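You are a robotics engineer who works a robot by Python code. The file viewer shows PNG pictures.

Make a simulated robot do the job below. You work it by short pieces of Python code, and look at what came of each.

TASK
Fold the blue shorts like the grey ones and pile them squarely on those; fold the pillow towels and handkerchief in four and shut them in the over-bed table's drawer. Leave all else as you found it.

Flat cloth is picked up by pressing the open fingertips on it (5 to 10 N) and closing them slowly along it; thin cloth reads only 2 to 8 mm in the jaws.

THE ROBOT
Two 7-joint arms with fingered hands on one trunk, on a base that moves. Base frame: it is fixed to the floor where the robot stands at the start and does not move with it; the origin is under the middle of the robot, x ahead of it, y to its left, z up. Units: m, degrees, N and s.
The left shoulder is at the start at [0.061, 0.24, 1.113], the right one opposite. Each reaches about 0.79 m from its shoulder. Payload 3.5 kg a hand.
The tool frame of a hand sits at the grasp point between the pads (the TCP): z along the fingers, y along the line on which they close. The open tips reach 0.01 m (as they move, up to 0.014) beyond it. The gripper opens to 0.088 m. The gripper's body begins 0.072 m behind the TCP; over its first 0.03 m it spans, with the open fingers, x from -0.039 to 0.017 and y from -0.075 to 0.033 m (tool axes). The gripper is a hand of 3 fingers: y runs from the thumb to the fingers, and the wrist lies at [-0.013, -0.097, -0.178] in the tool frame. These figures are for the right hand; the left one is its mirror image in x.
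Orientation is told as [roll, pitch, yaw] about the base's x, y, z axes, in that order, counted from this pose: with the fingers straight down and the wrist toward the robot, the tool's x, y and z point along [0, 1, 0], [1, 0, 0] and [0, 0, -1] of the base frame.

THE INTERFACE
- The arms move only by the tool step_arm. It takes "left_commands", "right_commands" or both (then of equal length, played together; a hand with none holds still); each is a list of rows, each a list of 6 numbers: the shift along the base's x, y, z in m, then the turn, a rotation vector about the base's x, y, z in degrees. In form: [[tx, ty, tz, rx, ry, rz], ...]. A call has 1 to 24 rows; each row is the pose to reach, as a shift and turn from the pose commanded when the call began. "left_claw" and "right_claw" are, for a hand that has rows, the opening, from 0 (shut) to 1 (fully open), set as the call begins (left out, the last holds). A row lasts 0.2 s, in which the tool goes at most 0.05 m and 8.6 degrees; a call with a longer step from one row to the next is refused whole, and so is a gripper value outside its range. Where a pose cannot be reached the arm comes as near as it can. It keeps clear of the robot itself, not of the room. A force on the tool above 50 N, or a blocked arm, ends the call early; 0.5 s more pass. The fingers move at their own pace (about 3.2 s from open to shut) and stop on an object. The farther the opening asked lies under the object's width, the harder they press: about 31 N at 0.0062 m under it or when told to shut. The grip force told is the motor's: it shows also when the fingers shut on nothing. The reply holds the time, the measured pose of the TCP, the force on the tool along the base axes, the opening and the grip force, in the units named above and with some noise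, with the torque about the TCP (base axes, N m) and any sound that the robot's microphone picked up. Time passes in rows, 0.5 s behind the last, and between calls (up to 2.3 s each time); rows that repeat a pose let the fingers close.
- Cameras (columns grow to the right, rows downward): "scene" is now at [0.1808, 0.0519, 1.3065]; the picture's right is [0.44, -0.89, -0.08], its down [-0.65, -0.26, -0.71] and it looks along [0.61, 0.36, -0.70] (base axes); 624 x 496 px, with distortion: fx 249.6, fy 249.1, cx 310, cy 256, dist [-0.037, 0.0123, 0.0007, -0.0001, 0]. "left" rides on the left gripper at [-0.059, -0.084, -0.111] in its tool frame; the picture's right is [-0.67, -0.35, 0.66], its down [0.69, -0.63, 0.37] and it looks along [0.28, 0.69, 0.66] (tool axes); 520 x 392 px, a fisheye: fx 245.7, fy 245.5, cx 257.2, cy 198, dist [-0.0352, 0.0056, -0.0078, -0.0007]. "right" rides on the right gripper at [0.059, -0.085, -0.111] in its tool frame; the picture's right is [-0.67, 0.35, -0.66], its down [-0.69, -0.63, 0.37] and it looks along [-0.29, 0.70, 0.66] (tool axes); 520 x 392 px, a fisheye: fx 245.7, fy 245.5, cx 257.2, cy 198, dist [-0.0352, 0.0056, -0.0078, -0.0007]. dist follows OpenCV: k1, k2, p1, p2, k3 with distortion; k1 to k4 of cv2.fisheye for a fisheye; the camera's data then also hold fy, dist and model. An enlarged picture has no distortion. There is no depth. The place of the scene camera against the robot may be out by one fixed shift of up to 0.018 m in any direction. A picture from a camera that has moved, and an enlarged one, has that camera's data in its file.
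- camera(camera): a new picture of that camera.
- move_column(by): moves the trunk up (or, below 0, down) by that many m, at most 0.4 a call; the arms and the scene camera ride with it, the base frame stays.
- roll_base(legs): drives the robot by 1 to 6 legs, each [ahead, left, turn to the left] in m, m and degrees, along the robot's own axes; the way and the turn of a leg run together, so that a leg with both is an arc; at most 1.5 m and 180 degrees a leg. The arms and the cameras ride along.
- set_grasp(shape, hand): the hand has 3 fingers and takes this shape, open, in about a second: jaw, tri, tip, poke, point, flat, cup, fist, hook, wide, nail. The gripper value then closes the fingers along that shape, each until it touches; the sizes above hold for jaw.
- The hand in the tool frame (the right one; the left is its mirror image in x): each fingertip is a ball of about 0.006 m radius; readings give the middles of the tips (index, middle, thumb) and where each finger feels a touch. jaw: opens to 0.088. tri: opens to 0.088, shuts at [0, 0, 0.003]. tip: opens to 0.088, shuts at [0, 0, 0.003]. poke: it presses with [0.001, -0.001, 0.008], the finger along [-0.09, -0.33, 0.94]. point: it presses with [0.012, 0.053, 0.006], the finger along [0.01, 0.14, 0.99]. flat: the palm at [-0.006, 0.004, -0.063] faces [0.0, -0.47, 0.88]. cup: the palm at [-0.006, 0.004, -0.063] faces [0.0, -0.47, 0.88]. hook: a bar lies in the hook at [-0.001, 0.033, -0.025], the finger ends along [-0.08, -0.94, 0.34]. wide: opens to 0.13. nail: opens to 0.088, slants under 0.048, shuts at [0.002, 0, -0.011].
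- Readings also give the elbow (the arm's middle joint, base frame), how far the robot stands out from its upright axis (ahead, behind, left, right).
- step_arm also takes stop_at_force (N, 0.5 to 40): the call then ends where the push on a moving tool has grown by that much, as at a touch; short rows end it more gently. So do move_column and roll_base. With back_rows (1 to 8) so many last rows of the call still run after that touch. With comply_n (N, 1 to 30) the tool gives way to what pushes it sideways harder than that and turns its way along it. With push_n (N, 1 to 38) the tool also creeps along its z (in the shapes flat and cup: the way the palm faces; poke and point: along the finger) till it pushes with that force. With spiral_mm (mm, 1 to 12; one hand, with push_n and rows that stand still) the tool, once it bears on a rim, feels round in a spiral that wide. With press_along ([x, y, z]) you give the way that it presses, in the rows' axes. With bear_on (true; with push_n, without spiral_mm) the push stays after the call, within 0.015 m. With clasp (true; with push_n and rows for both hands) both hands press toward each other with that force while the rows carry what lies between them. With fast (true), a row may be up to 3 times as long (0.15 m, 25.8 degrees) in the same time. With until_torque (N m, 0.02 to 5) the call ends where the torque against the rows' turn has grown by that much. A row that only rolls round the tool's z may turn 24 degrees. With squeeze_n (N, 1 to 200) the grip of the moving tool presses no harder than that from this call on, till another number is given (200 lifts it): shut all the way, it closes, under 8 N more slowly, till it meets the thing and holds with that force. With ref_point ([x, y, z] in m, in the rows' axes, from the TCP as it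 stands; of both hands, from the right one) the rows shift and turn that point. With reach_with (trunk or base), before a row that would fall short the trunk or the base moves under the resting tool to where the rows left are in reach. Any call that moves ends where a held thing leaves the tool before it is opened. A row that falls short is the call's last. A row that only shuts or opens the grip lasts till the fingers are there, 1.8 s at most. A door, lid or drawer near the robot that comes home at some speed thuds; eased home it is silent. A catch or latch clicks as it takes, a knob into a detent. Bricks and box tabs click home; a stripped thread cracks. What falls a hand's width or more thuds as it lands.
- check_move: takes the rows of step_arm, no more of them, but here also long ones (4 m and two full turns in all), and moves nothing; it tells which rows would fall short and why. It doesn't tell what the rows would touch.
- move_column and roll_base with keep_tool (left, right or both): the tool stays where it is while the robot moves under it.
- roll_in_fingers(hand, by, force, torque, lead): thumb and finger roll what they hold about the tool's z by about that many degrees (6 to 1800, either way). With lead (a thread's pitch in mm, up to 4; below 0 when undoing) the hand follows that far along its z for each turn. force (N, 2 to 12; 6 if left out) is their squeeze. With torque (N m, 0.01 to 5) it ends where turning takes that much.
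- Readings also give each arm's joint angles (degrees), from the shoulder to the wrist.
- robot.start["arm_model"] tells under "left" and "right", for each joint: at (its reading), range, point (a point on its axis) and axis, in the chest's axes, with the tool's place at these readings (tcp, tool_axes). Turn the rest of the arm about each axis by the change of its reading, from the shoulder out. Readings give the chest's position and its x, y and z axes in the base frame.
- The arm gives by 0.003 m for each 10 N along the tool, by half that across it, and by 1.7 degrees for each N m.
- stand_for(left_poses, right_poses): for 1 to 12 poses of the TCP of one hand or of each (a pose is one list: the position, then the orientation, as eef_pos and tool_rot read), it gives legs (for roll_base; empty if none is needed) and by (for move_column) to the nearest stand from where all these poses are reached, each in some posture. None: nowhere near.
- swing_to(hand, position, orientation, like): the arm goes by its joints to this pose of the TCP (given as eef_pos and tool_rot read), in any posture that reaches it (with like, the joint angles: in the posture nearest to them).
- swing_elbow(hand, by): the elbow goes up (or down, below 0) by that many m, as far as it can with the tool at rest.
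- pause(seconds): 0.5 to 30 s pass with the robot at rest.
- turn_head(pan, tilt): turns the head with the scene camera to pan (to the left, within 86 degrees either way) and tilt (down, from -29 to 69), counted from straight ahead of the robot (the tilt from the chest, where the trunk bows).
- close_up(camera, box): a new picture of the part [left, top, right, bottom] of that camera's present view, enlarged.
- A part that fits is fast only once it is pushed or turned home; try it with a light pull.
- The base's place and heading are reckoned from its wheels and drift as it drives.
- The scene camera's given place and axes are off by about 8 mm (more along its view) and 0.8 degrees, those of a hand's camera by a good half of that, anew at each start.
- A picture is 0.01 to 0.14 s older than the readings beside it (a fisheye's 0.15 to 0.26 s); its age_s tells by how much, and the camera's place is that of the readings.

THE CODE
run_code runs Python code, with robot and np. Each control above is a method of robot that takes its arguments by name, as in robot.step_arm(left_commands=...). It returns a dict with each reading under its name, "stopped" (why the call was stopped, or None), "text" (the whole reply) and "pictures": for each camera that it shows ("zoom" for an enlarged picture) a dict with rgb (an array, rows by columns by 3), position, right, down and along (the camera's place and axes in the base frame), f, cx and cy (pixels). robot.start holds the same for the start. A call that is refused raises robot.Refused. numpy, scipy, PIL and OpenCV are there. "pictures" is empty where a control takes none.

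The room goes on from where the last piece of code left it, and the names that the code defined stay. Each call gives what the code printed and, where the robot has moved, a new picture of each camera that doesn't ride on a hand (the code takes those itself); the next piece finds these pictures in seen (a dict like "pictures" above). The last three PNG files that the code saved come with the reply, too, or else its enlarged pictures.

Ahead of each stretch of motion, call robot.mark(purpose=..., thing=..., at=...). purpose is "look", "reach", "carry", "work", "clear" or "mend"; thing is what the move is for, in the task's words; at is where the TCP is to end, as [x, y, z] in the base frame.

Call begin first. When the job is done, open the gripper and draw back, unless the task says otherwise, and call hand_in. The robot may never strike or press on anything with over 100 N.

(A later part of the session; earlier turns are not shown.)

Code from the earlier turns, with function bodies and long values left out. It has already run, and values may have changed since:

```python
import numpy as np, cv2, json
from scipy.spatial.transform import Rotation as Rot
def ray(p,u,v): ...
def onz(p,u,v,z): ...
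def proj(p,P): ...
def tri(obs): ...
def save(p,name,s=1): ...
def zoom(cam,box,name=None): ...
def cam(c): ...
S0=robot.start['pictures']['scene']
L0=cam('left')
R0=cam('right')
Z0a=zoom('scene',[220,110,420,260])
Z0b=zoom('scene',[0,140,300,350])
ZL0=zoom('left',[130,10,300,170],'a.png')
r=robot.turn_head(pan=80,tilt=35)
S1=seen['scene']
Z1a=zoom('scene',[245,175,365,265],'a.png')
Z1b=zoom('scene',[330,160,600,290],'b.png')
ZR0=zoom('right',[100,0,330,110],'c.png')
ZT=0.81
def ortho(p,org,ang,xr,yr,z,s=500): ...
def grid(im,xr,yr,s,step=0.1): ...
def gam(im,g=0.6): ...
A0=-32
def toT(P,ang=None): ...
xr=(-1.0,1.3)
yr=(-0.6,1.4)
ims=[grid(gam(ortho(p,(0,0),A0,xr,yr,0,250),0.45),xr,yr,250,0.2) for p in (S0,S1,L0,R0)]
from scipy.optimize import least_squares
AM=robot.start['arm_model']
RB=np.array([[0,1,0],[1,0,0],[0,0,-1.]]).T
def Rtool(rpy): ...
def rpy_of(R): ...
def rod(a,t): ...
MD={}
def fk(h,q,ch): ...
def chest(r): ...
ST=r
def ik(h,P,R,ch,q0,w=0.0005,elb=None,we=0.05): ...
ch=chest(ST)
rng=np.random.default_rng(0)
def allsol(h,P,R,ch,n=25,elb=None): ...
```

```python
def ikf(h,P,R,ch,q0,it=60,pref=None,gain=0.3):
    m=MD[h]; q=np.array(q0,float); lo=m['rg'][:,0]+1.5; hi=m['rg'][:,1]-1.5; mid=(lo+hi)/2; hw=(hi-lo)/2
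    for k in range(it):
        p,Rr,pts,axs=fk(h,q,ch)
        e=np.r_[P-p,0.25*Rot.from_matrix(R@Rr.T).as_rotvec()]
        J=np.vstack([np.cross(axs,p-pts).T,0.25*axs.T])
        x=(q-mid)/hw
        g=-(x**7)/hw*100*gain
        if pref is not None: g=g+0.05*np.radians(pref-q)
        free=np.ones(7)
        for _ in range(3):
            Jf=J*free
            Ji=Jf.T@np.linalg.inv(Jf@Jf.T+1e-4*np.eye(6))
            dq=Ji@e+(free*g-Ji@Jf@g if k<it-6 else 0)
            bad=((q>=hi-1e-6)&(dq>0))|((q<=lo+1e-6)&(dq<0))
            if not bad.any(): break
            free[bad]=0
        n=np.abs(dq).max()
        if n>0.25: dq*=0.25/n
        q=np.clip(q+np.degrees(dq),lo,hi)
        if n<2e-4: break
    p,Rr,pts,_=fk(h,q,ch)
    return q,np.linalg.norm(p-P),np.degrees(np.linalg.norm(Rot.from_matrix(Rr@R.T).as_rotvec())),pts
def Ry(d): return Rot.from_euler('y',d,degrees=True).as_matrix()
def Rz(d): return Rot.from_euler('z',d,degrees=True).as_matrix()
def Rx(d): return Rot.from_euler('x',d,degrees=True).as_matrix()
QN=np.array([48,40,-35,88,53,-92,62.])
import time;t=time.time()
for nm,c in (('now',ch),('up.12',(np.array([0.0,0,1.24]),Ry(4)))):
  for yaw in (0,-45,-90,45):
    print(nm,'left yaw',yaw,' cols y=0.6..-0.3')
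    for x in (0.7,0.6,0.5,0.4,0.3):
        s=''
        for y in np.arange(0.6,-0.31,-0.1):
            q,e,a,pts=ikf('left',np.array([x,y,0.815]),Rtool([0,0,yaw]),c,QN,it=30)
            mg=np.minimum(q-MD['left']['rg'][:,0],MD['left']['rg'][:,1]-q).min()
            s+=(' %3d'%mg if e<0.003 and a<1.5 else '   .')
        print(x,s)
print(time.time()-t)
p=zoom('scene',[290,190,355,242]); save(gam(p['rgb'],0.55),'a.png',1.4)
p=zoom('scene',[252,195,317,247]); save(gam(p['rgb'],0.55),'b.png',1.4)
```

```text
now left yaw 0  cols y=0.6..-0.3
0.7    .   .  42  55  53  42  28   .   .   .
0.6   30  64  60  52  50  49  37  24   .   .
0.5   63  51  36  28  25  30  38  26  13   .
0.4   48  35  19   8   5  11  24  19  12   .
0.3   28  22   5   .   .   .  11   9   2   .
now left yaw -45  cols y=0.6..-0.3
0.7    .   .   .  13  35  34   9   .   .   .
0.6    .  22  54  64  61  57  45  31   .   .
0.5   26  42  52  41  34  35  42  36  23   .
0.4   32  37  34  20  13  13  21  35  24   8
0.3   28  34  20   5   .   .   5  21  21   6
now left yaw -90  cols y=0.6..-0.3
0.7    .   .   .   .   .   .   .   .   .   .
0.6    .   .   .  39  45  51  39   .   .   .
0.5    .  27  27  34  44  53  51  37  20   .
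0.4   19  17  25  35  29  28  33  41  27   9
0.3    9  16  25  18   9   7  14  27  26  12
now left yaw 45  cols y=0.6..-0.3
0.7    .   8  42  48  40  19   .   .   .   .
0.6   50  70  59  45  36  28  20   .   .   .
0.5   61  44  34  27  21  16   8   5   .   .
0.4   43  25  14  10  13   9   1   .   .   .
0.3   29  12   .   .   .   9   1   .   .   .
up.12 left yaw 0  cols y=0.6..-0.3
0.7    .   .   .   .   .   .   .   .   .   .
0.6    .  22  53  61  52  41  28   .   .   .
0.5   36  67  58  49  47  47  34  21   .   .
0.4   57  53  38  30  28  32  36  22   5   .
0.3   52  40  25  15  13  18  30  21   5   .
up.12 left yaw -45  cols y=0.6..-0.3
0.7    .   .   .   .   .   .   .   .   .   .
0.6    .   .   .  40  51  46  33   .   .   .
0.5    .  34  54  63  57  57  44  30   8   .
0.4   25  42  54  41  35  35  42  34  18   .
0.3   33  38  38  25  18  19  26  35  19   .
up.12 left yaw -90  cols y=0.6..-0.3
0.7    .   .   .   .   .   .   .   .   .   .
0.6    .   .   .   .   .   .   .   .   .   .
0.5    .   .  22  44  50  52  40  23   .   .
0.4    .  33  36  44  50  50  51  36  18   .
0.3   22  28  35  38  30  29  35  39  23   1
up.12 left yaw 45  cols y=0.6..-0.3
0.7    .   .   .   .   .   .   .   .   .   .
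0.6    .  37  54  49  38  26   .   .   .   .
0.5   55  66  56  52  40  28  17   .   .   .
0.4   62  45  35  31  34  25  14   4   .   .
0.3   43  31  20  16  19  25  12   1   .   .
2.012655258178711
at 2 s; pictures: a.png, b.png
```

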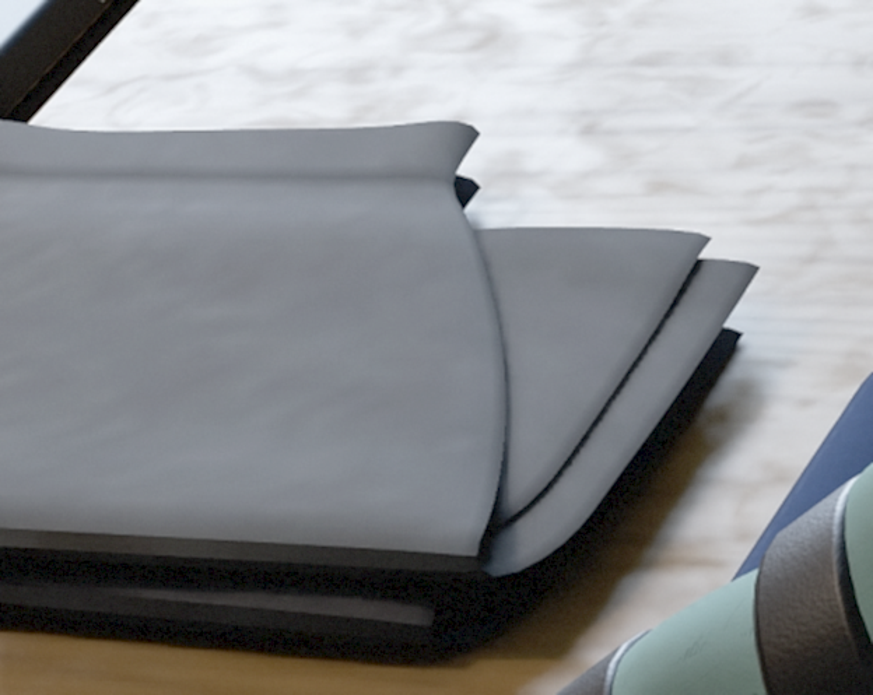

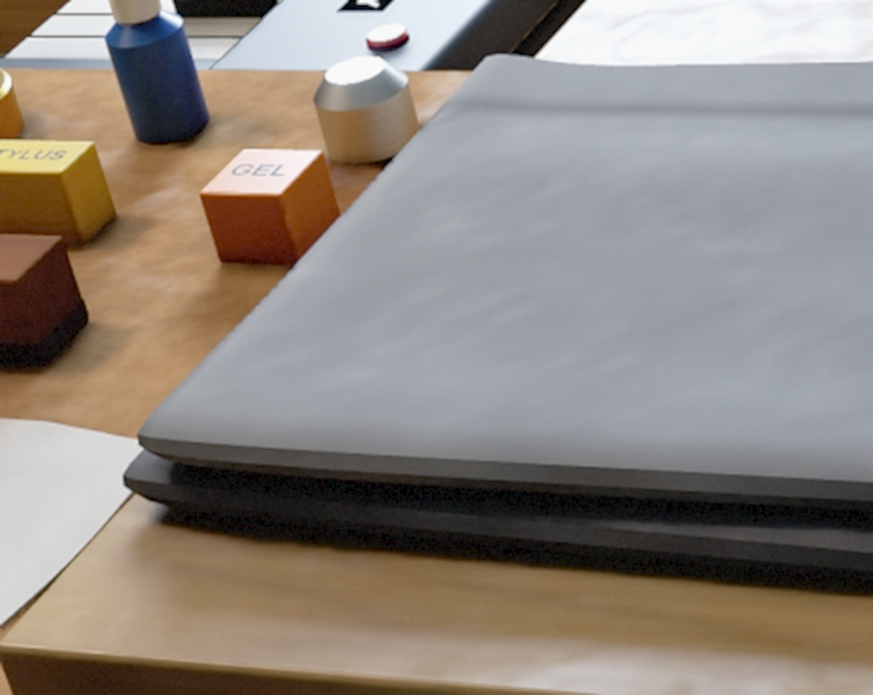

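```python
def simswing(h,q0,q1,ch,n=9):
    for s in np.linspace(0,1,n):
        q=np.array(q0)*(1-s)+np.array(q1)*s
        p,R,pts,_=fk(h,q,ch)
        print('  tcp',p.round(2),'T:',toT(p).round(2),'elbT',toT(pts[3]).round(2),'wristT',toT(pts[5]).round(2))
qL,e,a,pts=ikf('left',np.array([0.47,0.2,0.95]),Rtool([0,-20,0]),ch,QN,pref=np.array([20,15,-15,110,50,-100,60.]),it=100); print(qL.round(),e,a,pts[3])
simswing('left',ST['left_joint angles'],qL,ch)
qR,e,a,pts=ikf('right',np.array([0.45,-0.08,0.95]),Rtool([0,-20,25]),ch,QN,pref=np.array([20,15,-15,110,50,-100,60.]),it=100); print(qR.round(),e,a,pts[3])
simswing('right',ST['right_joint angles'],qR,ch)
print(tri([(S0,583,211),(L0,433,10)]))
p=zoom('left',[380,0,470,68]); save(gam(p['rgb']),'a.png')
p=zoom('scene',[190,255,290,355]); save(gam(p['rgb']),'b.png'); ZD=p
```

```text
[  28.   20.   -6.  141.   48. -125.   67.] 2.0134894017443734e-08 5.720836398197439e-06 [0.1935 0.3234 0.8499]
  tcp [0.36 0.42 0.95] T: [0.08 0.55 0.95] elbT [-0.23  0.45  0.95] wristT [-0.    0.51  1.13]
  tcp [0.41 0.34 0.98] T: [0.17 0.5  0.98] elbT [-0.21  0.44  0.93] wristT [0.01 0.5  1.11]
  tcp [0.43 0.26 1.05] T: [0.23 0.45 1.05] elbT [-0.18  0.44  0.91] wristT [0.03 0.49 1.09]
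  tcp [0.43 0.23 1.15] T: [0.24 0.43 1.15] elbT [-0.16  0.43  0.89] wristT [0.06 0.47 1.08]
  tcp [0.45 0.27 1.2 ] T: [0.24 0.47 1.2 ] elbT [-0.13  0.42  0.88] wristT [0.08 0.46 1.07]
  tcp [0.48 0.31 1.19] T: [0.25 0.52 1.19] elbT [-0.1   0.41  0.87] wristT [0.1  0.43 1.07]
  tcp [0.52 0.31 1.11] T: [0.28 0.54 1.11] elbT [-0.07  0.4   0.86] wristT [0.12 0.41 1.07]
  tcp [0.51 0.25 1.01] T: [0.3  0.49 1.01] elbT [-0.04  0.39  0.85] wristT [0.14 0.38 1.08]
  tcp [0.47 0.2  0.95] T: [0.29 0.42 0.95] elbT [-0.01  0.38  0.85] wristT [0.16 0.35 1.08]
[  34.   19.  -20.  139.   54. -116.   60.] 0.00013186735844724154 0.00846358822442155 [ 0.2223 -0.3092  0.8606]
  tcp [0.56 0.03 0.85] T: [0.46 0.32 0.85] elbT [0.44 0.02 1.17] wristT [0.38 0.26 1.02]
  tcp [0.42 0.15 0.84] T: [0.28 0.35 0.84] elbT [0.45 0.01 1.12] wristT [0.33 0.25 1.01]
  tcp [0.33 0.23 0.94] T: [0.16 0.37 0.94] elbT [0.45 0.   1.08] wristT [0.3  0.24 1.02]
  tcp [0.34 0.24 1.07] T: [0.16 0.38 1.07] elbT [ 0.45 -0.01  1.03] wristT [0.28 0.22 1.03]
  tcp [0.41 0.19 1.14] T: [0.25 0.38 1.14] elbT [ 0.44 -0.03  0.99] wristT [0.28 0.2  1.05]
  tcp [0.48 0.12 1.13] T: [0.35 0.35 1.13] elbT [ 0.42 -0.06  0.95] wristT [0.29 0.17 1.07]
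  tcp [0.51 0.04 1.07] T: [0.41 0.31 1.07] elbT [ 0.41 -0.08  0.92] wristT [0.31 0.13 1.08]
  tcp [ 0.5  -0.02  1.01] T: [0.43 0.25 1.01] elbT [ 0.38 -0.11  0.89] wristT [0.33 0.09 1.09]
  tcp [ 0.45 -0.08  0.95] T: [0.42 0.17 0.95] elbT [ 0.35 -0.14  0.86] wristT [0.35 0.04 1.08]
(array([ 0.6492, -0.1436,  0.9015]), [0.14909811495256764, 0.1490981149525675])
at 2 s; pictures: a.png, b.png
```

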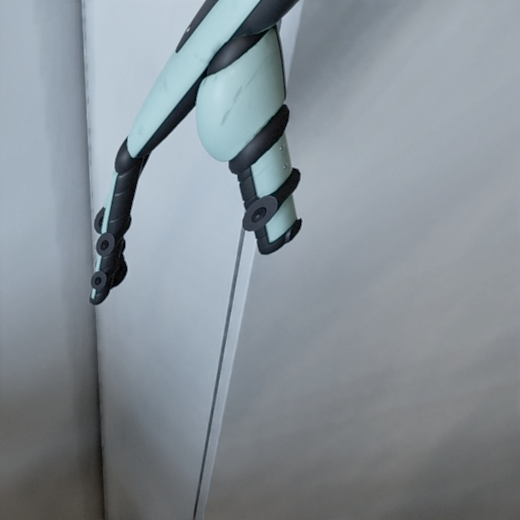

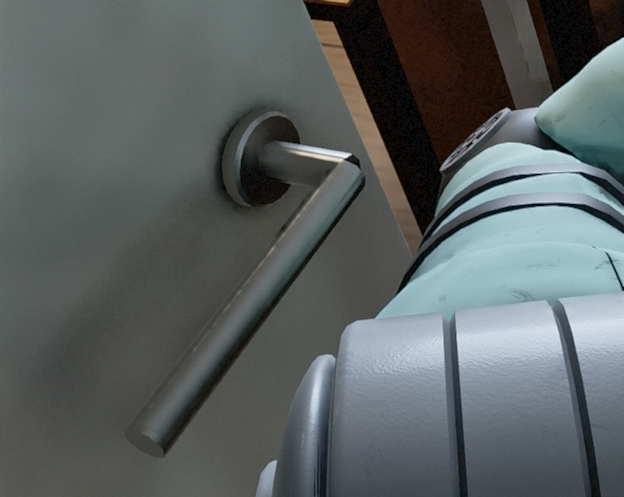

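```python
def segd(p,a,b):
    t=np.clip((p-a)@(b-a)/max((b-a)@(b-a),1e-9),0,1); return np.linalg.norm(p-a-t*(b-a))
def swdev(h,q0,q1,ch,n=11):
    F=[fk(h,q0*(1-s)+q1*s,ch) for s in np.linspace(0,1,n)]
    P=np.array([f[0] for f in F]); E=np.array([f[2][3] for f in F])
    return max(segd(p,P[0],P[-1]) for p in P),min(P[0,2],P[-1,2])-P[:,2].min(),P,E,F
from scipy.optimize import minimize
res={}
for h,tg,eg in (('left',[0.5,0.2,1.0],[0.15,0.33,0.85]),('right',[0.45,-0.02,1.02],[0.2,-0.3,0.87])):
    q0=np.array(ST[h+'_joint angles'],float)
    def cost(q):
        d,s,P,E,F=swdev(h,q0,q,ch)
        return 300*max(0,d-0.175)**2+300*max(0,s-0.02)**2+np.sum((P[-1]-tg)**2)+0.7*np.sum((E[-1]-eg)**2)+1e-4*max(0,q[5]+45)**2+2e-6*np.sum((q[[4,6]]-[40,40])**2)+1e-4*max(0,q[3]-132)**2
    best=None
    for qi in ([20,20,-10,120,30,-60,40],[30,20,-30,110,-10,-50,20],[10,20,-10,100,60,-50,60]):
        s=minimize(cost,np.array(qi,float),method='Powell',options=dict(maxfev=1200,xtol=0.5,ftol=1e-3))
        if best is None or s.fun<best.fun: best=s
    q=best.x; d,s,P,E,F=swdev(h,q0,q,ch); res[h]=q
    print(h,q.round(),best.fun,d,s,P[-1],rpy_of(F[-1][1])); simswing(h,q0,q,ch,7)
```

```text
left [ 16.  20.   5. 133.  43. -54.  41.] 0.001040216270143633 0.17503968083431867 0.0 [0.52   0.1932 1.0063] [-39.8993 -45.8384  11.6321]
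  tcp [0.36 0.42 0.95] T: [0.08 0.55 0.95] elbT [-0.23  0.45  0.95] wristT [-0.    0.51  1.13]
  tcp [0.39 0.32 0.97] T: [0.16 0.48 0.97] elbT [-0.21  0.44  0.93] wristT [0.01 0.51 1.1 ]
  tcp [0.41 0.24 1.05] T: [0.22 0.42 1.05] elbT [-0.18  0.42  0.9 ] wristT [0.03 0.5  1.08]
  tcp [0.42 0.24 1.14] T: [0.23 0.43 1.14] elbT [-0.16  0.41  0.88] wristT [0.06 0.49 1.06]
  tcp [0.46 0.28 1.16] T: [0.24 0.48 1.16] elbT [-0.13  0.39  0.86] wristT [0.08 0.47 1.04]
  tcp [0.52 0.28 1.1 ] T: [0.29 0.51 1.1 ] elbT [-0.1   0.38  0.85] wristT [0.11 0.45 1.03]
  tcp [0.52 0.19 1.01] T: [0.34 0.44 1.01] elbT [-0.07  0.36  0.84] wristT [0.14 0.42 1.03]
right [ 46.  35. -42. 133.  36. -59.  60.] 0.016362436932284168 0.17530126471144833 0.020999307426763147 [0.4275 0.0475 0.9819] [ 11.7503 -40.4369  43.191 ]
  tcp [0.56 0.03 0.85] T: [0.46 0.32 0.85] elbT [0.44 0.02 1.17] wristT [0.38 0.26 1.02]
  tcp [0.42 0.13 0.84] T: [0.28 0.33 0.84] elbT [0.46 0.   1.12] wristT [0.35 0.24 1.01]
  tcp [0.35 0.2  0.93] T: [0.19 0.35 0.93] elbT [ 0.46 -0.02  1.07] wristT [0.32 0.22 1.01]
  tcp [0.37 0.2  1.02] T: [0.21 0.36 1.02] elbT [ 0.46 -0.05  1.03] wristT [0.32 0.19 1.02]
  tcp [0.42 0.16 1.05] T: [0.28 0.36 1.05] elbT [ 0.46 -0.09  0.99] wristT [0.32 0.16 1.03]
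  tcp [0.45 0.1  1.03] T: [0.33 0.32 1.03] elbT [ 0.44 -0.13  0.95] wristT [0.33 0.12 1.04]
  tcp [0.43 0.05 0.98] T: [0.34 0.27 0.98] elbT [ 0.42 -0.17  0.92] wristT [0.34 0.08 1.05]
at 2 s; pictures: none, as the robot has not moved
```

```python
def brief(r):
    global ST
    if 'left_eef_pos' in r: ST=r
    print('t',r.get('time'),'stopped:',r.get('stopped'),'base',r.get('robot x, y, heading'),'chest',r.get('chest position'))
    for h in ('left','right'):
        print(' ',h[0].upper(),np.array(r[h+'_eef_pos']),r[h+'_tool_rot'],'F',r[h+'_wrist_force'],'w',r[h+'_width'],'g',r[h+'_gripper_force'],'q',np.round(r[h+'_joint angles']).astype(int),'el',r[h+'_elbow'])
    known=('time','left_','right_','trunk travel','robot x','stands out','chest ','head pan')
    for l in r['text'].split('\n'):
        if l.strip() and (not l.startswith(known) or 'touch' in l or 'mean' in l): print('   !',l)
qr=res['right']; ql=res['left']+np.array([0,3,10,0,0,0,0])
d,s,P,E,F=swdev('left',np.array(ST['left_joint angles'],float),ql,ch); print(d,s,P[-1],E[-1])
for h,q in (('right',qr),('left',ql)):
    p,R,_,_=fk(h,q,ch)
    robot.mark(purpose='reach',thing='blue shorts (arms tucked for the drive to the table)',at=p.tolist())
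    r=robot.swing_to(hand=h,position=p.tolist(),orientation=rpy_of(R).tolist(),like=q.tolist()); brief(r)
robot.mark(purpose='look',thing='blue shorts',at=p.tolist())
r=robot.turn_head(pan=58,tilt=40); brief(r); print(r['stands out'])
```

```text
0.17558715919507797 0.0 [0.5274 0.2723 1.0366] [0.1322 0.3597 0.8428]
t 5.5 stopped: None base [-0.0022, 0.0001, 0.0] chest [0.0253, 0.0011, 1.1191]
  L [0.3665 0.4244 0.9462] [-0.1, 0.1, 0.0] F [-0.5, 0.0, 0.0] w 0.0877 g 0.0 q [  -3   55   38  134 -154  114  160] el [0.045, 0.497, 0.955]
  R [0.4274 0.0473 0.9818] [11.7, -40.5, 43.1] F [-2.2, 1.6, 0.8] w 0.088 g 0.0 q [ 71  52 -70 135  16 -52  99] el [0.325, -0.403, 1.053]
t 9.1 stopped: None base [-0.0022, 0.0001, 0.0] chest [0.0258, 0.0009, 1.1189]
  L [0.5273 0.2722 1.0362] [-38.9, -49.9, 20.5] F [1.0, 0.6, -3.0] w 0.088 g 0.1 q [ 14  75 -11 134  -3 -46 122] el [0.1219, 0.526, 1.03]
  R [0.4274 0.0474 0.982 ] [11.7, -40.5, 43.2] F [-2.7, 1.3, 0.7] w 0.088 g 0.0 q [ 71  52 -69 135  16 -53  99] el [0.326, -0.403, 1.053]
t 10.3 stopped: None base [-0.0022, 0.0001, 0.0] chest [0.0258, 0.0009, 1.1189]
  L [0.5273 0.2722 1.0365] [-38.9, -49.9, 20.5] F [1.0, 0.6, -3.0] w 0.088 g 0.1 q [ 14  75 -11 134  -3 -46 122] el [0.1219, 0.526, 1.03]
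  R [0.4273 0.0474 0.982 ] [11.7, -40.5, 43.2] F [-2.6, 1.3, 0.9] w 0.088 g 0.0 q [ 71  52 -69 135  16 -53  99] el [0.326, -0.403, 1.053]
[0.57, 0.24, 0.6, 0.46]
at 10 s; pictures: scene
```

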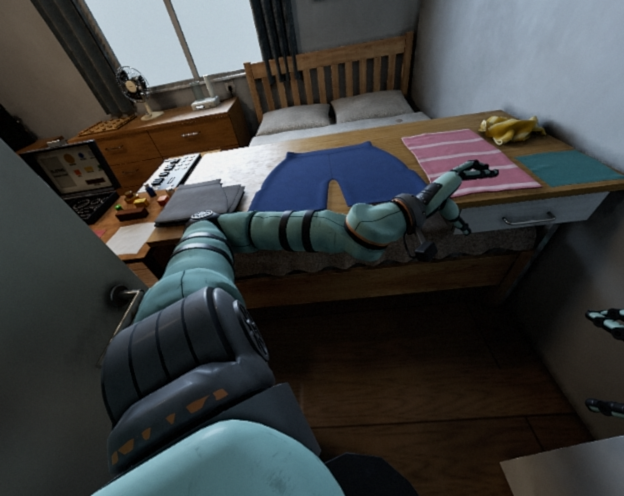

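```python
S2=seen['scene']; print({a:b for a,b in S2.items() if a!='rgb'})
ZD2=zoom('scene',[80,255,180,355]); save(gam(ZD2['rgb']),'a.png')
Z2a=zoom('scene',[230,110,450,250]); Z2b=zoom('scene',[140,160,260,250]); Z2c=zoom('scene',[390,95,624,250])
L2=cam('left');R2=cam('right')
save(np.hstack([gam(L2['rgb']),gam(R2['rgb'])]),'b.png')
xr=(-0.7,1.1);yr=(0.7,1.6)
a=ortho(S2,(0,0),A0,xr,yr,ZT,700)
for z in (Z2c,Z2b,Z2a):
    b=ortho(z,(0,0),A0,xr,yr,ZT,700); m=cv2.erode((b.sum(2)>0).astype(np.uint8),np.ones((9,9)))>0; a[m]=b[m]
save(grid(gam(a),xr,yr,700),'c.png')
```

```text
{'position': array([0.1369, 0.0918, 1.3053]), 'right': array([ 0.8358, -0.5281, -0.1499]), 'down': array([-0.4696, -0.5465, -0.6934]), 'along': array([ 0.2843,  0.65  , -0.7048]), 'f': 249.6, 'cx': 310.0, 'cy': 256.0, 'fy': 249.1, 'dist': array([-0.037 ,  0.0123,  0.0007, -0.0001,  0.    ]), 'model': 'radial', 'age_s': 0.024}
at 10 s; pictures: a.png, b.png, c.png
```

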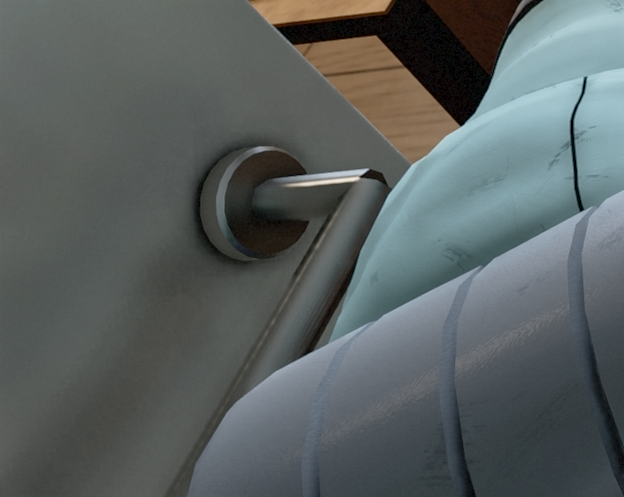

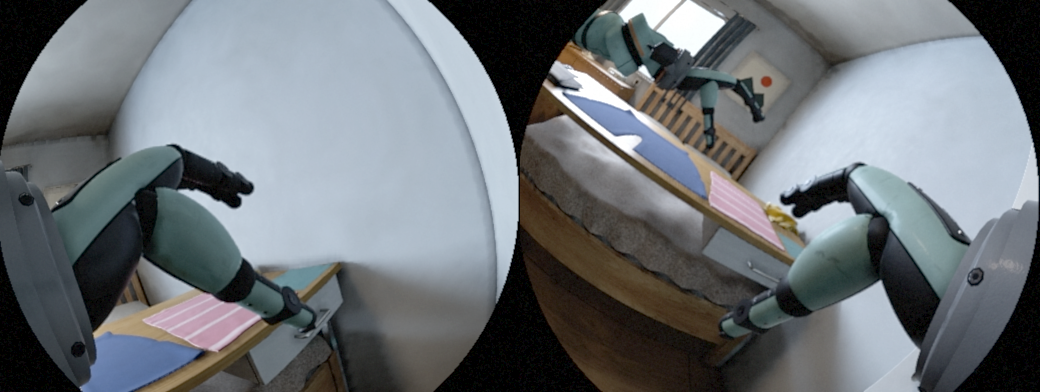

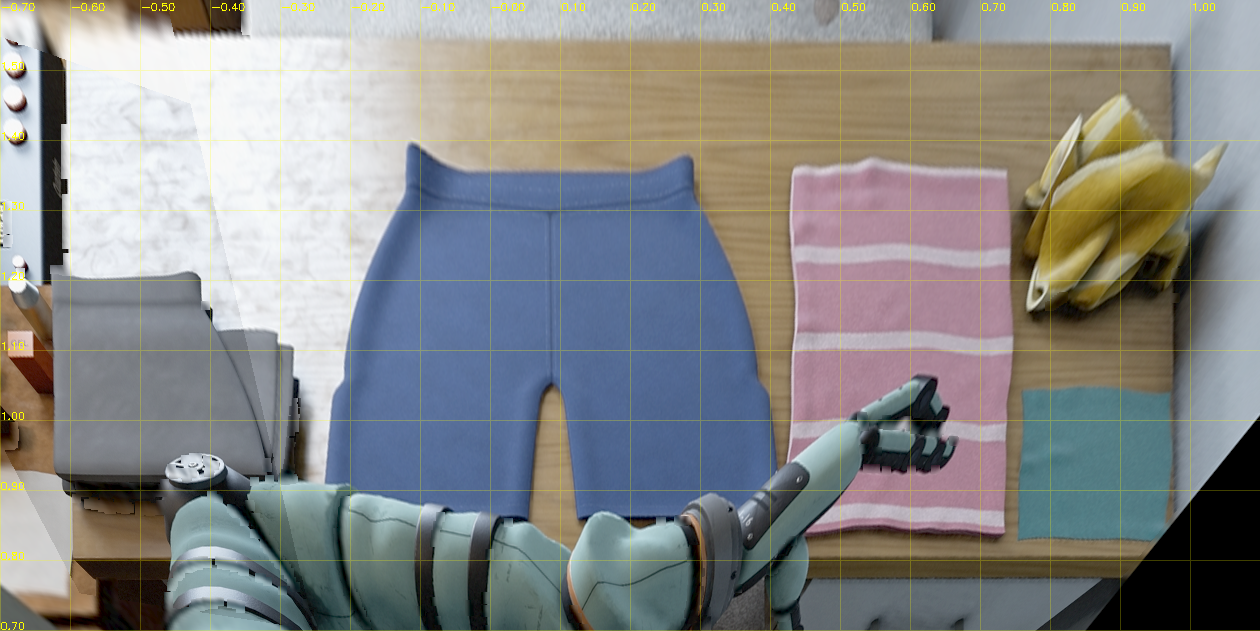

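```python
for ob in ([(ZD,352,155),(ZD2,368,169)],[(ZD,268,158),(ZD2,263,203)]):
    P,e=tri(ob); print(toT(P),e)
# door edge bearing
for p,uv in ((ZD,(305,0)),(ZD,(415,255)),(ZD2,(250,0)),(ZD2,(410,163))):
    o,d=ray(p,*uv); o=toT(o);d=toT(d); print(o,[ (o+d*(u-o[0])/d[0])[1].round(3) for u in (-0.33,-0.37,-0.41)])
def chestT(u,v,hd,c=None):
    c=ch if c is None else c
    R=Rz(hd); return (R@c[0]+np.array([u,v,0]),R@c[1])
def RT(yaw,tilt=0,roll=0):
    # hand facing direction yaw (deg), fingers tilted forward by tilt, rolled about the closing axis by roll
    return Rz(yaw)@Rx(roll)@Ry(-tilt)@RB
def test(h,P,R,c,q0=QN,show=True):
    q,e,a,pts=ikf(h,np.array(P,float),R,c,q0,it=60)
    mg=np.minimum(q-MD[h]['rg'][:,0],MD[h]['rg'][:,1]-q).min()
    if show: print(' ',h,np.array(P),'err %.3f %.1f'%(e,a),'mg %d'%mg,q.round().astype(int),'el',pts[3].round(2))
    return q,e,a,pts
for st in ((0.05,0.56,90),(0.1,0.56,120),(0.0,0.56,70)):
    c=chestT(*st); print(st)
    for yaw,roll in ((90,0),(120,0),(180,0),(180,25),(180,-25)):
        print(yaw,roll,end=''); test('right',[-0.08,1.32,0.815],RT(yaw,0,roll),c)
    for yaw,roll in ((90,0),(30,0),(0,0),(0,-25),(0,25)):
        print(yaw,roll,end=''); test('left',[-0.08,1.32,0.815],RT(yaw,0,roll),c)
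```

```text
[-0.2563  0.3977  1.0235] [0.00047452633643511795, 0.00047452633643529137]
[-0.2928  0.3905  1.0209] [0.0010520750638704154, 0.0010520750638706138]
[0.0273 0.1491 1.3215] [np.float64(0.475), np.float64(0.511), np.float64(0.547)]
[0.0273 0.1491 1.3215] [np.float64(0.474), np.float64(0.51), np.float64(0.547)]
[0.0675 0.1504 1.3053] [np.float64(0.471), np.float64(0.503), np.float64(0.535)]
[0.0675 0.1504 1.3053] [np.float64(0.469), np.float64(0.501), np.float64(0.533)]
(0.05, 0.56, 90)
90 0  right [-0.08   1.32   0.815] err 0.087 9.1 mg 2 [ 93 -11 -60   5  47 -50  66] el [0.12 0.89 1.06]
120 0  right [-0.08   1.32   0.815] err 0.100 5.7 mg 1 [ 90  -9 -60   4  73 -40  15] el [0.13 0.89 1.05]
180 0  right [-0.08   1.32   0.815] err 0.134 10.9 mg 22 [ 84   3 -47  25 104 -63 -49] el [0.2  0.92 1.04]
180 25  right [-0.08   1.32   0.815] err 0.184 18.7 mg 15 [ 84   1 -24  18  92 -88 -30] el [0.19 0.92 1.05]
180 -25  right [-0.08   1.32   0.815] err 0.121 2.2 mg 1 [ 87  -8 -46   4 100 -47 -78] el [0.14 0.9  1.04]
90 0  left [-0.08   1.32   0.815] err 0.012 0.9 mg 1 [ 88   9 -50   4  66 -47  29] el [-0.12  0.93  1.07]
30 0  left [-0.08   1.32   0.815] err 0.061 2.9 mg 1 [ 86  14 -26   4  94 -69 -50] el [-0.16  0.94  1.07]
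0 0  left [-0.08   1.32   0.815] err 0.094 6.8 mg 15 [ 81  19 -22  18  98 -92 -60] el [-0.19  0.94  1.05]
0 -25  left [-0.08   1.32   0.815] err 0.141 16.5 mg 1 [  87   18  -13    4   95 -106  -47] el [-0.18  0.94  1.09]
0 25  left [-0.08   1.32   0.815] err 0.043 1.0 mg 16 [ 79  19 -32  19 104 -68 -85] el [-0.19  0.93  1.04]
(0.1, 0.56, 120)
90 0  right [-0.08   1.32   0.815] err 0.001 0.1 mg 9 [ 84  15 -38  11  42 -63  68] el [0.09 0.99 1.06]
120 0  right [-0.08   1.32   0.815] err 0.000 0.0 mg 26 [ 75  24 -34  29  57 -59  31] el [0.15 1.02 1.03]
180 0  right [-0.08   1.32   0.815] err 0.045 3.6 mg 8 [ 81  25 -31  10 105 -74 -53] el [0.14 1.02 1.06]
180 25  right [-0.08   1.32   0.815] err 0.087 12.7 mg 23 [ 75  32 -35  25 121 -85 -31] el [0.19 1.03 1.04]
180 -25  right [-0.08   1.32   0.815] err 0.000 0.0 mg 29 [ 72  29 -36  32  88 -53 -54] el [0.18 1.02 1.02]
90 0  left [-0.08   1.32   0.815] err 0.128 8.5 mg 4 [ 90 -15 -68   6  65 -38  31] el [-0.11  0.8   1.05]
30 0  left [-0.08   1.32   0.815] err 0.183 10.7 mg 14 [ 84  -8 -41  18  86 -63 -42] el [-0.15  0.8   1.03]
0 0  left [-0.08   1.32   0.815] err 0.203 17.0 mg 2 [ 91 -10 -32   4  93 -77 -69] el [-0.14  0.81  1.07]
0 -25  left [-0.08   1.32   0.815] err 0.239 30.7 mg 16 [ 86  -4 -27  19  90 -96 -37] el [-0.18  0.81  1.05]
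0 25  left [-0.08   1.32   0.815] err 0.179 5.1 mg 1 [ 88 -13 -37   4 102 -61 -97] el [-0.12  0.81  1.05]
(0.0, 0.56, 70)
90 0  right [-0.08   1.32   0.815] err 0.158 14.3 mg 7 [ 93 -15 -71  18  47 -51  70] el [0.16 0.84 1.05]
120 0  right [-0.08   1.32   0.815] err 0.197 2.4 mg 1 [ 88 -22 -76   4  94 -40   2] el [0.13 0.82 1.03]
180 0  right [-0.08   1.32   0.815] err 0.209 12.1 mg 8 [ 83 -14 -46  23  94 -65 -51] el [0.17 0.83 1.02]
180 25  right [-0.08   1.32   0.815] err 0.241 26.5 mg 9 [ 86 -13 -32  18  88 -83 -30] el [0.18 0.84 1.04]
180 -25  right [-0.08   1.32   0.815] err 0.175 3.1 mg 2 [ 87 -20 -57  10 109 -45 -83] el [0.14 0.82 1.03]
90 0  left [-0.08   1.32   0.815] err 0.000 0.0 mg 60 [ 57  40 -27  62  51 -79  63] el [-0.25  0.98  0.98]
30 0  left [-0.08   1.32   0.815] err 0.000 0.0 mg 30 [ 66  39 -20  33  95 -75 -31] el [-0.22  1.    1.02]
0 0  left [-0.08   1.32   0.815] err 0.034 1.9 mg 1 [ 80  34 -15   4 102 -94 -67] el [-0.17  1.02  1.08]
0 -25  left [-0.08   1.32   0.815] err 0.083 9.1 mg 8 [  77   35  -10   10  108 -113  -41] el [-0.18  1.02  1.06]
0 25  left [-0.08   1.32   0.815] err 0.000 0.0 mg 47 [ 58  44 -26  49 102 -67 -66] el [-0.27  0.98  1.  ]
at 10 s; pictures: none, as the robot has not moved
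```

```python
def tips(r,h):
    R=Rtool(r[h+'_tool_rot']); return np.array(r[h+'_eef_pos'])+np.array(r[h+'_fingertips'])@R.T
def tipzoom(r,h,S,w=64,camn='scene'):
    T=tips(r,h); uv=proj(S,T); c=uv.mean(0); w=max(w,1.5*np.ptp(uv[:,0]),1.9*np.ptp(uv[:,1])); H,W=S['rgb'].shape[:2]
    x0=np.clip(c[0]-w/2,0,W-w); y0=np.clip(c[1]-w*0.4,0,H-w*0.8)
    return zoom(camn,[x0,y0,x0+w,y0+w*0.8])
def over(p,T,g=0.5,rad=0.006):
    im=gam(p['rgb'],g).copy()
    for P,c in zip(T,[(255,0,0),(0,255,0),(255,255,0)]*9):
        u=proj(p,P)[0]; rr=p['f']*rad/np.linalg.norm(P-p['position'])
        cv2.circle(im,(int(round(u[0])),int(round(u[1]))),int(round(rr)),c,1)
    return im
ZtL=tipzoom(ST,'left',S2); ZtR=tipzoom(ST,'right',S2)
T0=tips(robot.start,'left')
print(proj(ZtL,tips(ST,'left')),proj(ZtR,tips(ST,'right')),proj(Z0b,T0),proj(Z1b,T0))
save(np.hstack([over(ZtL,tips(ST,'left'))[:490],over(ZtR,tips(ST,'right'))[:490]]),'a.png')
save(np.hstack([over(Z0b,T0)[200:400,320:520],over(Z1b,T0)[250:450,180:380]]),'b.png',3)
p=zoom('scene',[275,135,330,179]); save(gam(p['rgb']),'c.png')
TL2=tips(ST,'left');TR2=tips(ST,'right')
```

```text
[[378.6077 148.2363]
 [335.9563 146.1604]
 [224.7222 468.3033]] [[447.9185 140.6044]
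 [493.3189 143.3873]
 [452.8889 463.7065]] [[457.4543 279.5446]
 [447.6833 275.4879]
 [382.1957 347.058 ]] [[321.6533 376.0428]
 [310.793  365.2793]
 [209.5962 399.2507]]
at 10 s; pictures: a.png, b.png, c.png
```

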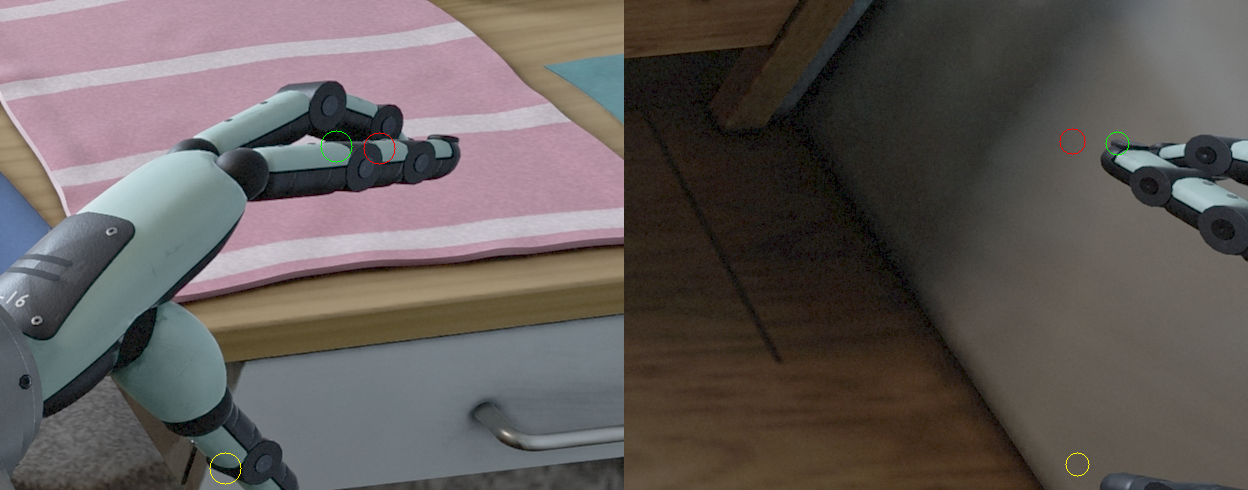

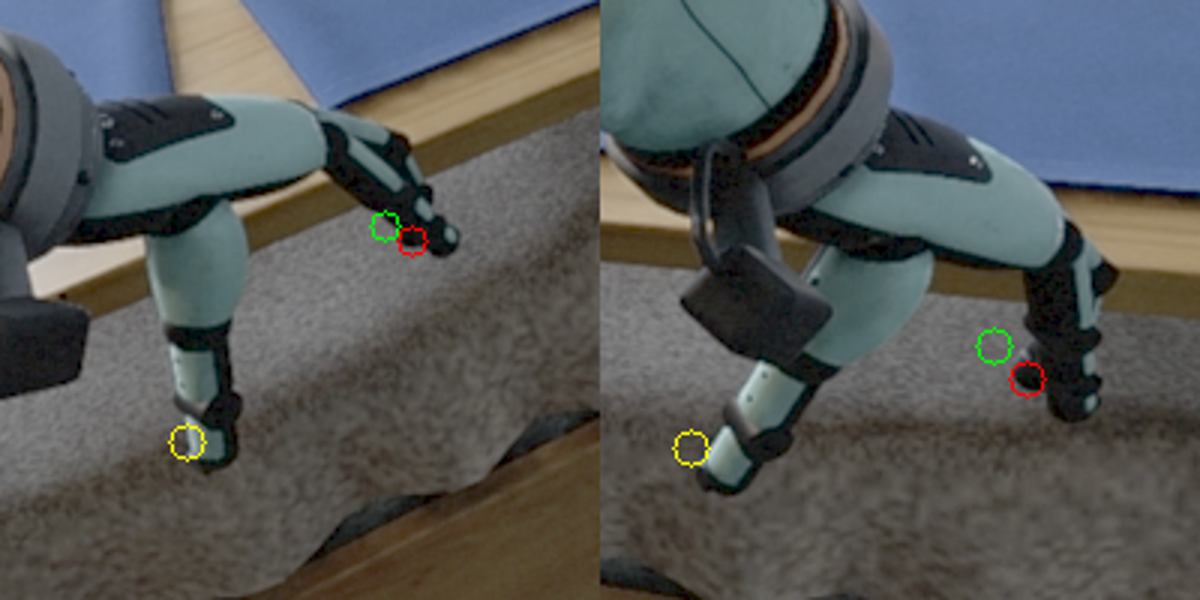

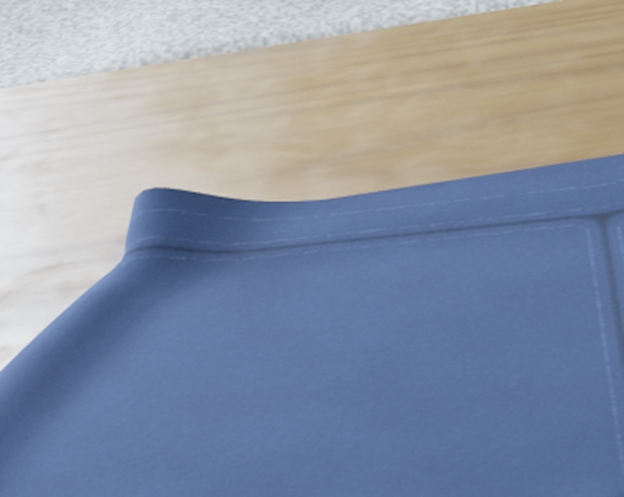

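```python
CAL=np.zeros(21)
SIG=np.r_[np.radians([0.5]*3),[0.005,0.005,0.008],[0.009]*3,np.radians([0.3]*3),[0.003,0.003,0.004],np.radians([0.3]*3),[0.003,0.003,0.004]]
def fix(p,c='scene',hd=0.0,x=None):
    x=CAL if x is None else x
    o={'scene':0,'left':9,'right':15}[c]
    A=np.array([p['right'],p['down'],p['along']]).T
    pos=np.array(p['position'])+A@x[o+3:o+6]
    if c=='scene': pos=pos+Rz(hd)@x[6:9]
    A=A@Rot.from_rotvec(x[o:o+3]).as_matrix()
    q=dict(p); q.update(position=pos,right=A[:,0],down=A[:,1],along=A[:,2]); return q
TOBS=[(ZtL,'scene',0,TL2[0],(443,153),5),(ZtR,'scene',0,TR2[0],(493,158),5),(ZtR,'scene',0,TR2[2],(491,488),6),
 (Z0b,'scene',0,T0[0],(467.7,280),1.5),(Z0b,'scene',0,T0[1],(458.3,276.7),2),(Z0b,'scene',0,T0[2],(390.7,350.7),1.5),
 (Z1b,'scene',0,T0[0],(337.3,384),2),(Z1b,'scene',0,T0[1],(325,374),2.5),(Z1b,'scene',0,T0[2],(220.7,407.3),2)]
FE={'tNR':[(Z0a,'scene',0,(579,191)),(ZL0,'left',0,(371,166)),(ZR0,'right',0,(451,292))],
 'pNR':[(Z0a,'scene',0,(424,241)),(ZL0,'left',0,(337,269)),(ZR0,'right',0,(347,182))],
 'pNL':[(Z0a,'scene',0,(218,325)),(ZL0,'left',0,(307,439)),(Z1b,'scene',0,(584,342))],
 'pFL':[(Z0a,'scene',0,(66,177)),(Z1b,'scene',0,(464,157))],
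 'dBR':[(Z0a,'scene',0,(533,292)),(ZL0,'left',0,(419,257)),(ZR0,'right',0,(383,341))],
 'dBL':[(Z0a,'scene',0,(279,409)),(ZL0,'left',0,(407,457)),(ZR0,'right',0,(89,199))],
 'hFL':[(Z0a,'scene',0,(352,182)),(ZL0,'left',0,(257,336)),(ZR0,'right',0,(309,91))],
 'bR':[(Z0a,'scene',0,(197,319)),(Z1b,'scene',0,(561,324))]}
PL={'tNR':-0.002,'pNR':0.004,'pNL':0.004,'pFL':0.004,'hFL':0.002,'bR':0.008}
ZPRI=[0.81,0.03]
def BA():
    global CAL
    names=list(FE); P0=[onz(FE[n][0][0],*FE[n][0][3],0.81 if n in PL else 0.67) for n in names]
    def f(z):
        x=z[:21]*SIG; zt=z[21]; Ps=z[22:].reshape(-1,3); e=[z[:21],[(zt-ZPRI[0])/ZPRI[1]]]
        for p,c,hd,P,uv,s in TOBS: e.append((proj(fix(p,c,hd,x),P)[0]-uv)/s)
        for n,P in zip(names,Ps):
            for p,c,hd,uv in FE[n]: e.append((proj(fix(p,c,hd,x),P)[0]-uv)/1.8)
            if n in PL: e.append([(P[2]-zt-PL[n])/0.002])
        return np.concatenate(e)
    s=least_squares(f,np.r_[np.zeros(21),0.81,np.ravel(P0)],loss='soft_l1',x_scale='jac')
    CAL=s.x[:21]*SIG; print('cost',s.cost,'zt',s.x[21]); print(s.x[:21].round(1)); print(s.fun[22:].round(1))
    return {n:P for n,P in zip(names,s.x[22:].reshape(-1,3))},s.x[21]
PP,zt=BA()
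for n in PP: print(n,toT(PP[n]))
print(CAL[:9])
T=tips(ST,'left'); p1=zoom('left',[190,130,340,280]); p2=zoom('left',[250,270,350,370]); p3=zoom('right',[180,130,330,280]); p4=zoom('right',[170,270,270,370])
HT=[p1,p2,p3,p4]
save(np.vstack([np.hstack([over(fix(p1,'left'),T),over(fix(p2,'left'),T)]),np.hstack([over(fix(p3,'right'),TR2),over(fix(p4,'right'),TR2)])]),'a.png')
```

```text
cost 11.562982905210689 zt 0.8234227767852446
[-0.6  0.1 -0.3 -1.  -0.1  0.5 -0.2  0.7  0.5  0.2 -0.  -0.5 -0.   0.3 -0.1 -0.1 -0.7  0.2 -0.2 -0.2  0.3]
[-3.2  1.2  0.3  0.7  1.1  0.1 -0.2  0.4 -0.4 -0.1  1.5 -1.3 -0.9 -0.5 -0.3 -0.8  0.6 -0.5  0.3  0.7 -1.5 -0.4 -0.2 -0.1 -0.2 -0.2 -0.3  0.1  0.2 -0.2  0.5
  0.7 -0.6  0.3  0.   0.   0.4 -0.1 -0.1 -0.3  0.3  0.3 -0.2 -0.  -0.1 -0.4  0.  -0.3 -0.7  0.3  0.4  0.5  0.1  0.5  0.3 -0.5 -0.1 -0.2  0.5 -0.   0.1 -0.2
 -0.2 -0.4 -0.5  0.1  0.7 -0.1]
tNR [0.9485 0.8006 0.8211]
pNR [0.6993 0.8206 0.8288]
pNL [0.4055 0.8198 0.8273]
pFL [0.4087 1.3172 0.8273]
dBR [0.8966 0.8046 0.6872]
dBL [0.4631 0.7999 0.6878]
hFL [0.733  1.0211 0.825 ]
bR [0.3913 0.8417 0.8313]
[-0.0051  0.001  -0.0023 -0.0051 -0.0006  0.0039 -0.0017  0.0064  0.0041]
at 10 s; pictures: a.png
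```

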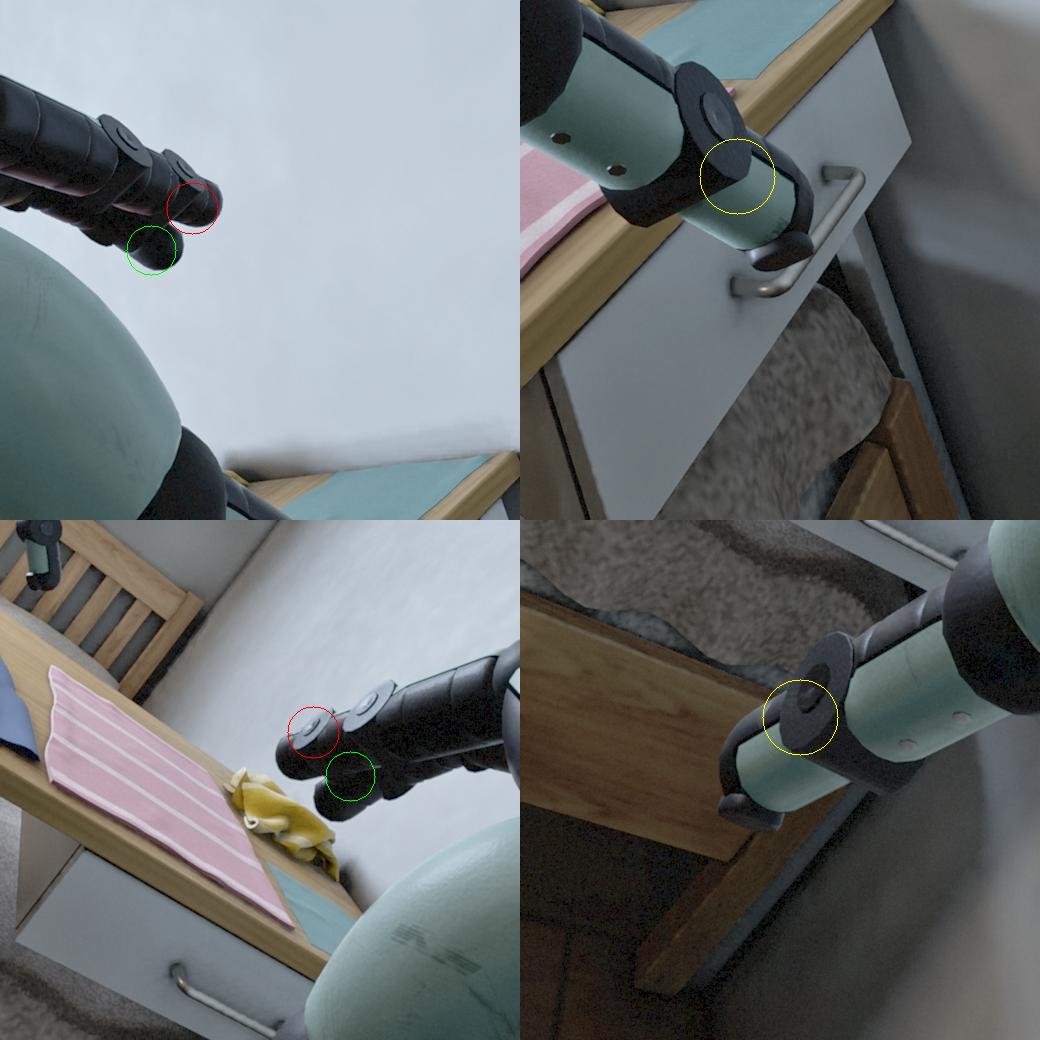

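```python
TOBS+=[(p1,'left',0,TL2[0],(196,203),4),(p1,'left',0,TL2[1],(158,244),4),(p2,'left',0,TL2[2],(250,208),9),
 (p3,'right',0,TR2[0],(302,233),4),(p3,'right',0,TR2[1],(340,275),4),(p4,'right',0,TR2[2],(243,246),9)]
PP,zt=BA()
for n in PP: print(n,toT(PP[n]))
ZT=zt
for nm,o in {'cornerR':(Z0a,579,191),'farR':(Z0a,291,67),'cornerL':(Z1a,36,371),'farL':(Z1a,360,14),'edgeL':(Z1a,400,403),'e3':(Z1b,624,367),'e4':(Z1b,120,320)}.items():
    print(nm,toT(onz(fix(o[0]),o[1],o[2],ZT)))
xr=(-0.7,1.1);yr=(0.7,1.6)
a=ortho(fix(S2),(0,0),A0,xr,yr,ZT+0.005,700)
for z in (Z2c,Z2b,Z2a):
    b=ortho(fix(z),(0,0),A0,xr,yr,ZT+0.005,700); m=cv2.erode((b.sum(2)>0).astype(np.uint8),np.ones((15,15)))>0; a[m]=b[m]
MAP0=a.copy()
save(grid(gam(a),xr,yr,700),'c.png')
for st in ((0.0,0.54,72),(0.0,0.54,80)):
    c=chestT(*st); print(st)
    for yaw,tilt in ((180,0),(180,-15),(150,0)):
        print(yaw,tilt,end=''); test('right',[-0.22,0.875,0.83],RT(yaw,tilt,0),c)
    for yaw,roll in ((90,0),(45,0),(0,0),(0,20)):
        print(yaw,roll,end=''); test('left',[-0.10,1.28,0.83],RT(yaw,0,roll),c)
```

```text
cost 17.102738786124203 zt 0.8203895506529569
[-0.2  0.  -0.4 -1.1 -0.1  0.4 -0.2  0.6  0.4  0.6 -0.4 -0.7 -0.6  0.7  2.  -0.2 -1.2 -0.7  0.8 -1.7  1.3]
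[-3.4  1.4  0.2  0.6  1.1  0.1 -0.4  0.5 -0.5 -0.1  1.2 -1.4 -0.8 -0.3 -0.3 -0.7  0.7 -0.4  0.9  0.  -0.4  0.7 -0.7 -0.6  0.  -0.6 -0.1  0.1  0.9  0.1  0.1
  0.7 -1.6 -0.5 -0.2  0.  -0.2 -0.2 -0.4  0.   0.  -0.5  0.7  0.7 -0.5  0.3  0.1  0.   0.4 -0.2 -0.1 -0.1  0.2  0.2 -0.2 -0.  -0.1 -0.4  0.1 -0.3 -0.7  0.3
  0.6  0.1  0.2  0.5  0.1 -0.3 -0.  -0.1  0.3  0.   0.2 -0.2 -0.2 -0.3 -0.5  0.   0.6 -0. ]
tNR [0.9583 0.81   0.818 ]
pNR [0.7058 0.8292 0.8257]
pNL [0.4082 0.8263 0.8242]
pFL [0.4119 1.3315 0.8243]
dBR [0.9058 0.8139 0.6827]
dBL [0.4677 0.8077 0.6837]
hFL [0.7396 1.0314 0.822 ]
bR [0.3939 0.8485 0.8283]
cornerR [0.9566 0.8094 0.8204]
farR [0.9469 1.5271 0.8204]
cornerL [-0.5867  0.7899  0.8204]
farL [-0.5983  1.512   0.8204]
edgeL [-0.29    0.7929  0.8204]
e3 [0.4295 0.7929 0.8204]
e4 [-0.0818  0.7914  0.8204]
(0.0, 0.54, 72)
180 0  right [-0.22   0.875  0.83 ] err 0.000 0.0 mg 9 [ 96 -13 -84  68 100 -50   4] el [0.15 0.83 1.07]
180 -15  right [-0.22   0.875  0.83 ] err 0.003 0.5 mg 1 [110 -22 -90  56 119 -59   3] el [0.1  0.81 1.11]
150 0  right [-0.22   0.875  0.83 ] err 0.000 0.0 mg 9 [ 98 -13 -86  78  70 -58  61] el [0.15 0.83 1.07]
90 0  left [-0.1   1.28  0.83] err 0.000 0.0 mg 64 [ 55  42 -27  70  54 -84  66] el [-0.27  0.95  0.98]
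45 0  left [-0.1   1.28  0.83] err 0.000 0.0 mg 55 [ 58  45 -26  57  87 -71  -2] el [-0.29  0.95  1.  ]
0 0  left [-0.1   1.28  0.83] err 0.020 1.1 mg 2 [ 81  34 -13   5 102 -97 -65] el [-0.19  0.99  1.08]
0 20  left [-0.1   1.28  0.83] err 0.000 0.0 mg 49 [ 58  44 -23  51 104 -77 -60] el [-0.28  0.96  1.  ]
(0.0, 0.54, 80)
180 0  right [-0.22   0.875  0.83 ] err 0.000 0.0 mg 18 [ 88  -5 -79  78  89 -57  15] el [0.16 0.86 1.04]
180 -15  right [-0.22   0.875  0.83 ] err 0.000 0.0 mg 10 [100 -13 -83  65 105 -67  16] el [0.11 0.85 1.08]
150 0  right [-0.22   0.875  0.83 ] err 0.000 0.0 mg 17 [ 89  -6 -82  86  65 -68  67] el [0.15 0.86 1.04]
90 0  left [-0.1   1.28  0.83] err 0.000 0.0 mg 53 [ 66  31 -32  57  51 -78  60] el [-0.25  0.93  0.99]
45 0  left [-0.1   1.28  0.83] err 0.000 0.0 mg 38 [ 70  32 -29  40  85 -69 -11] el [-0.25  0.94  1.02]
0 0  left [-0.1   1.28  0.83] err 0.044 2.9 mg 1 [ 85  25 -19   4 101 -94 -66] el [-0.19  0.96  1.09]
0 20  left [-0.1   1.28  0.83] err 0.000 0.0 mg 28 [ 72  30 -24  30 101 -77 -70] el [-0.24  0.95  1.03]
at 10 s; pictures: c.png
```

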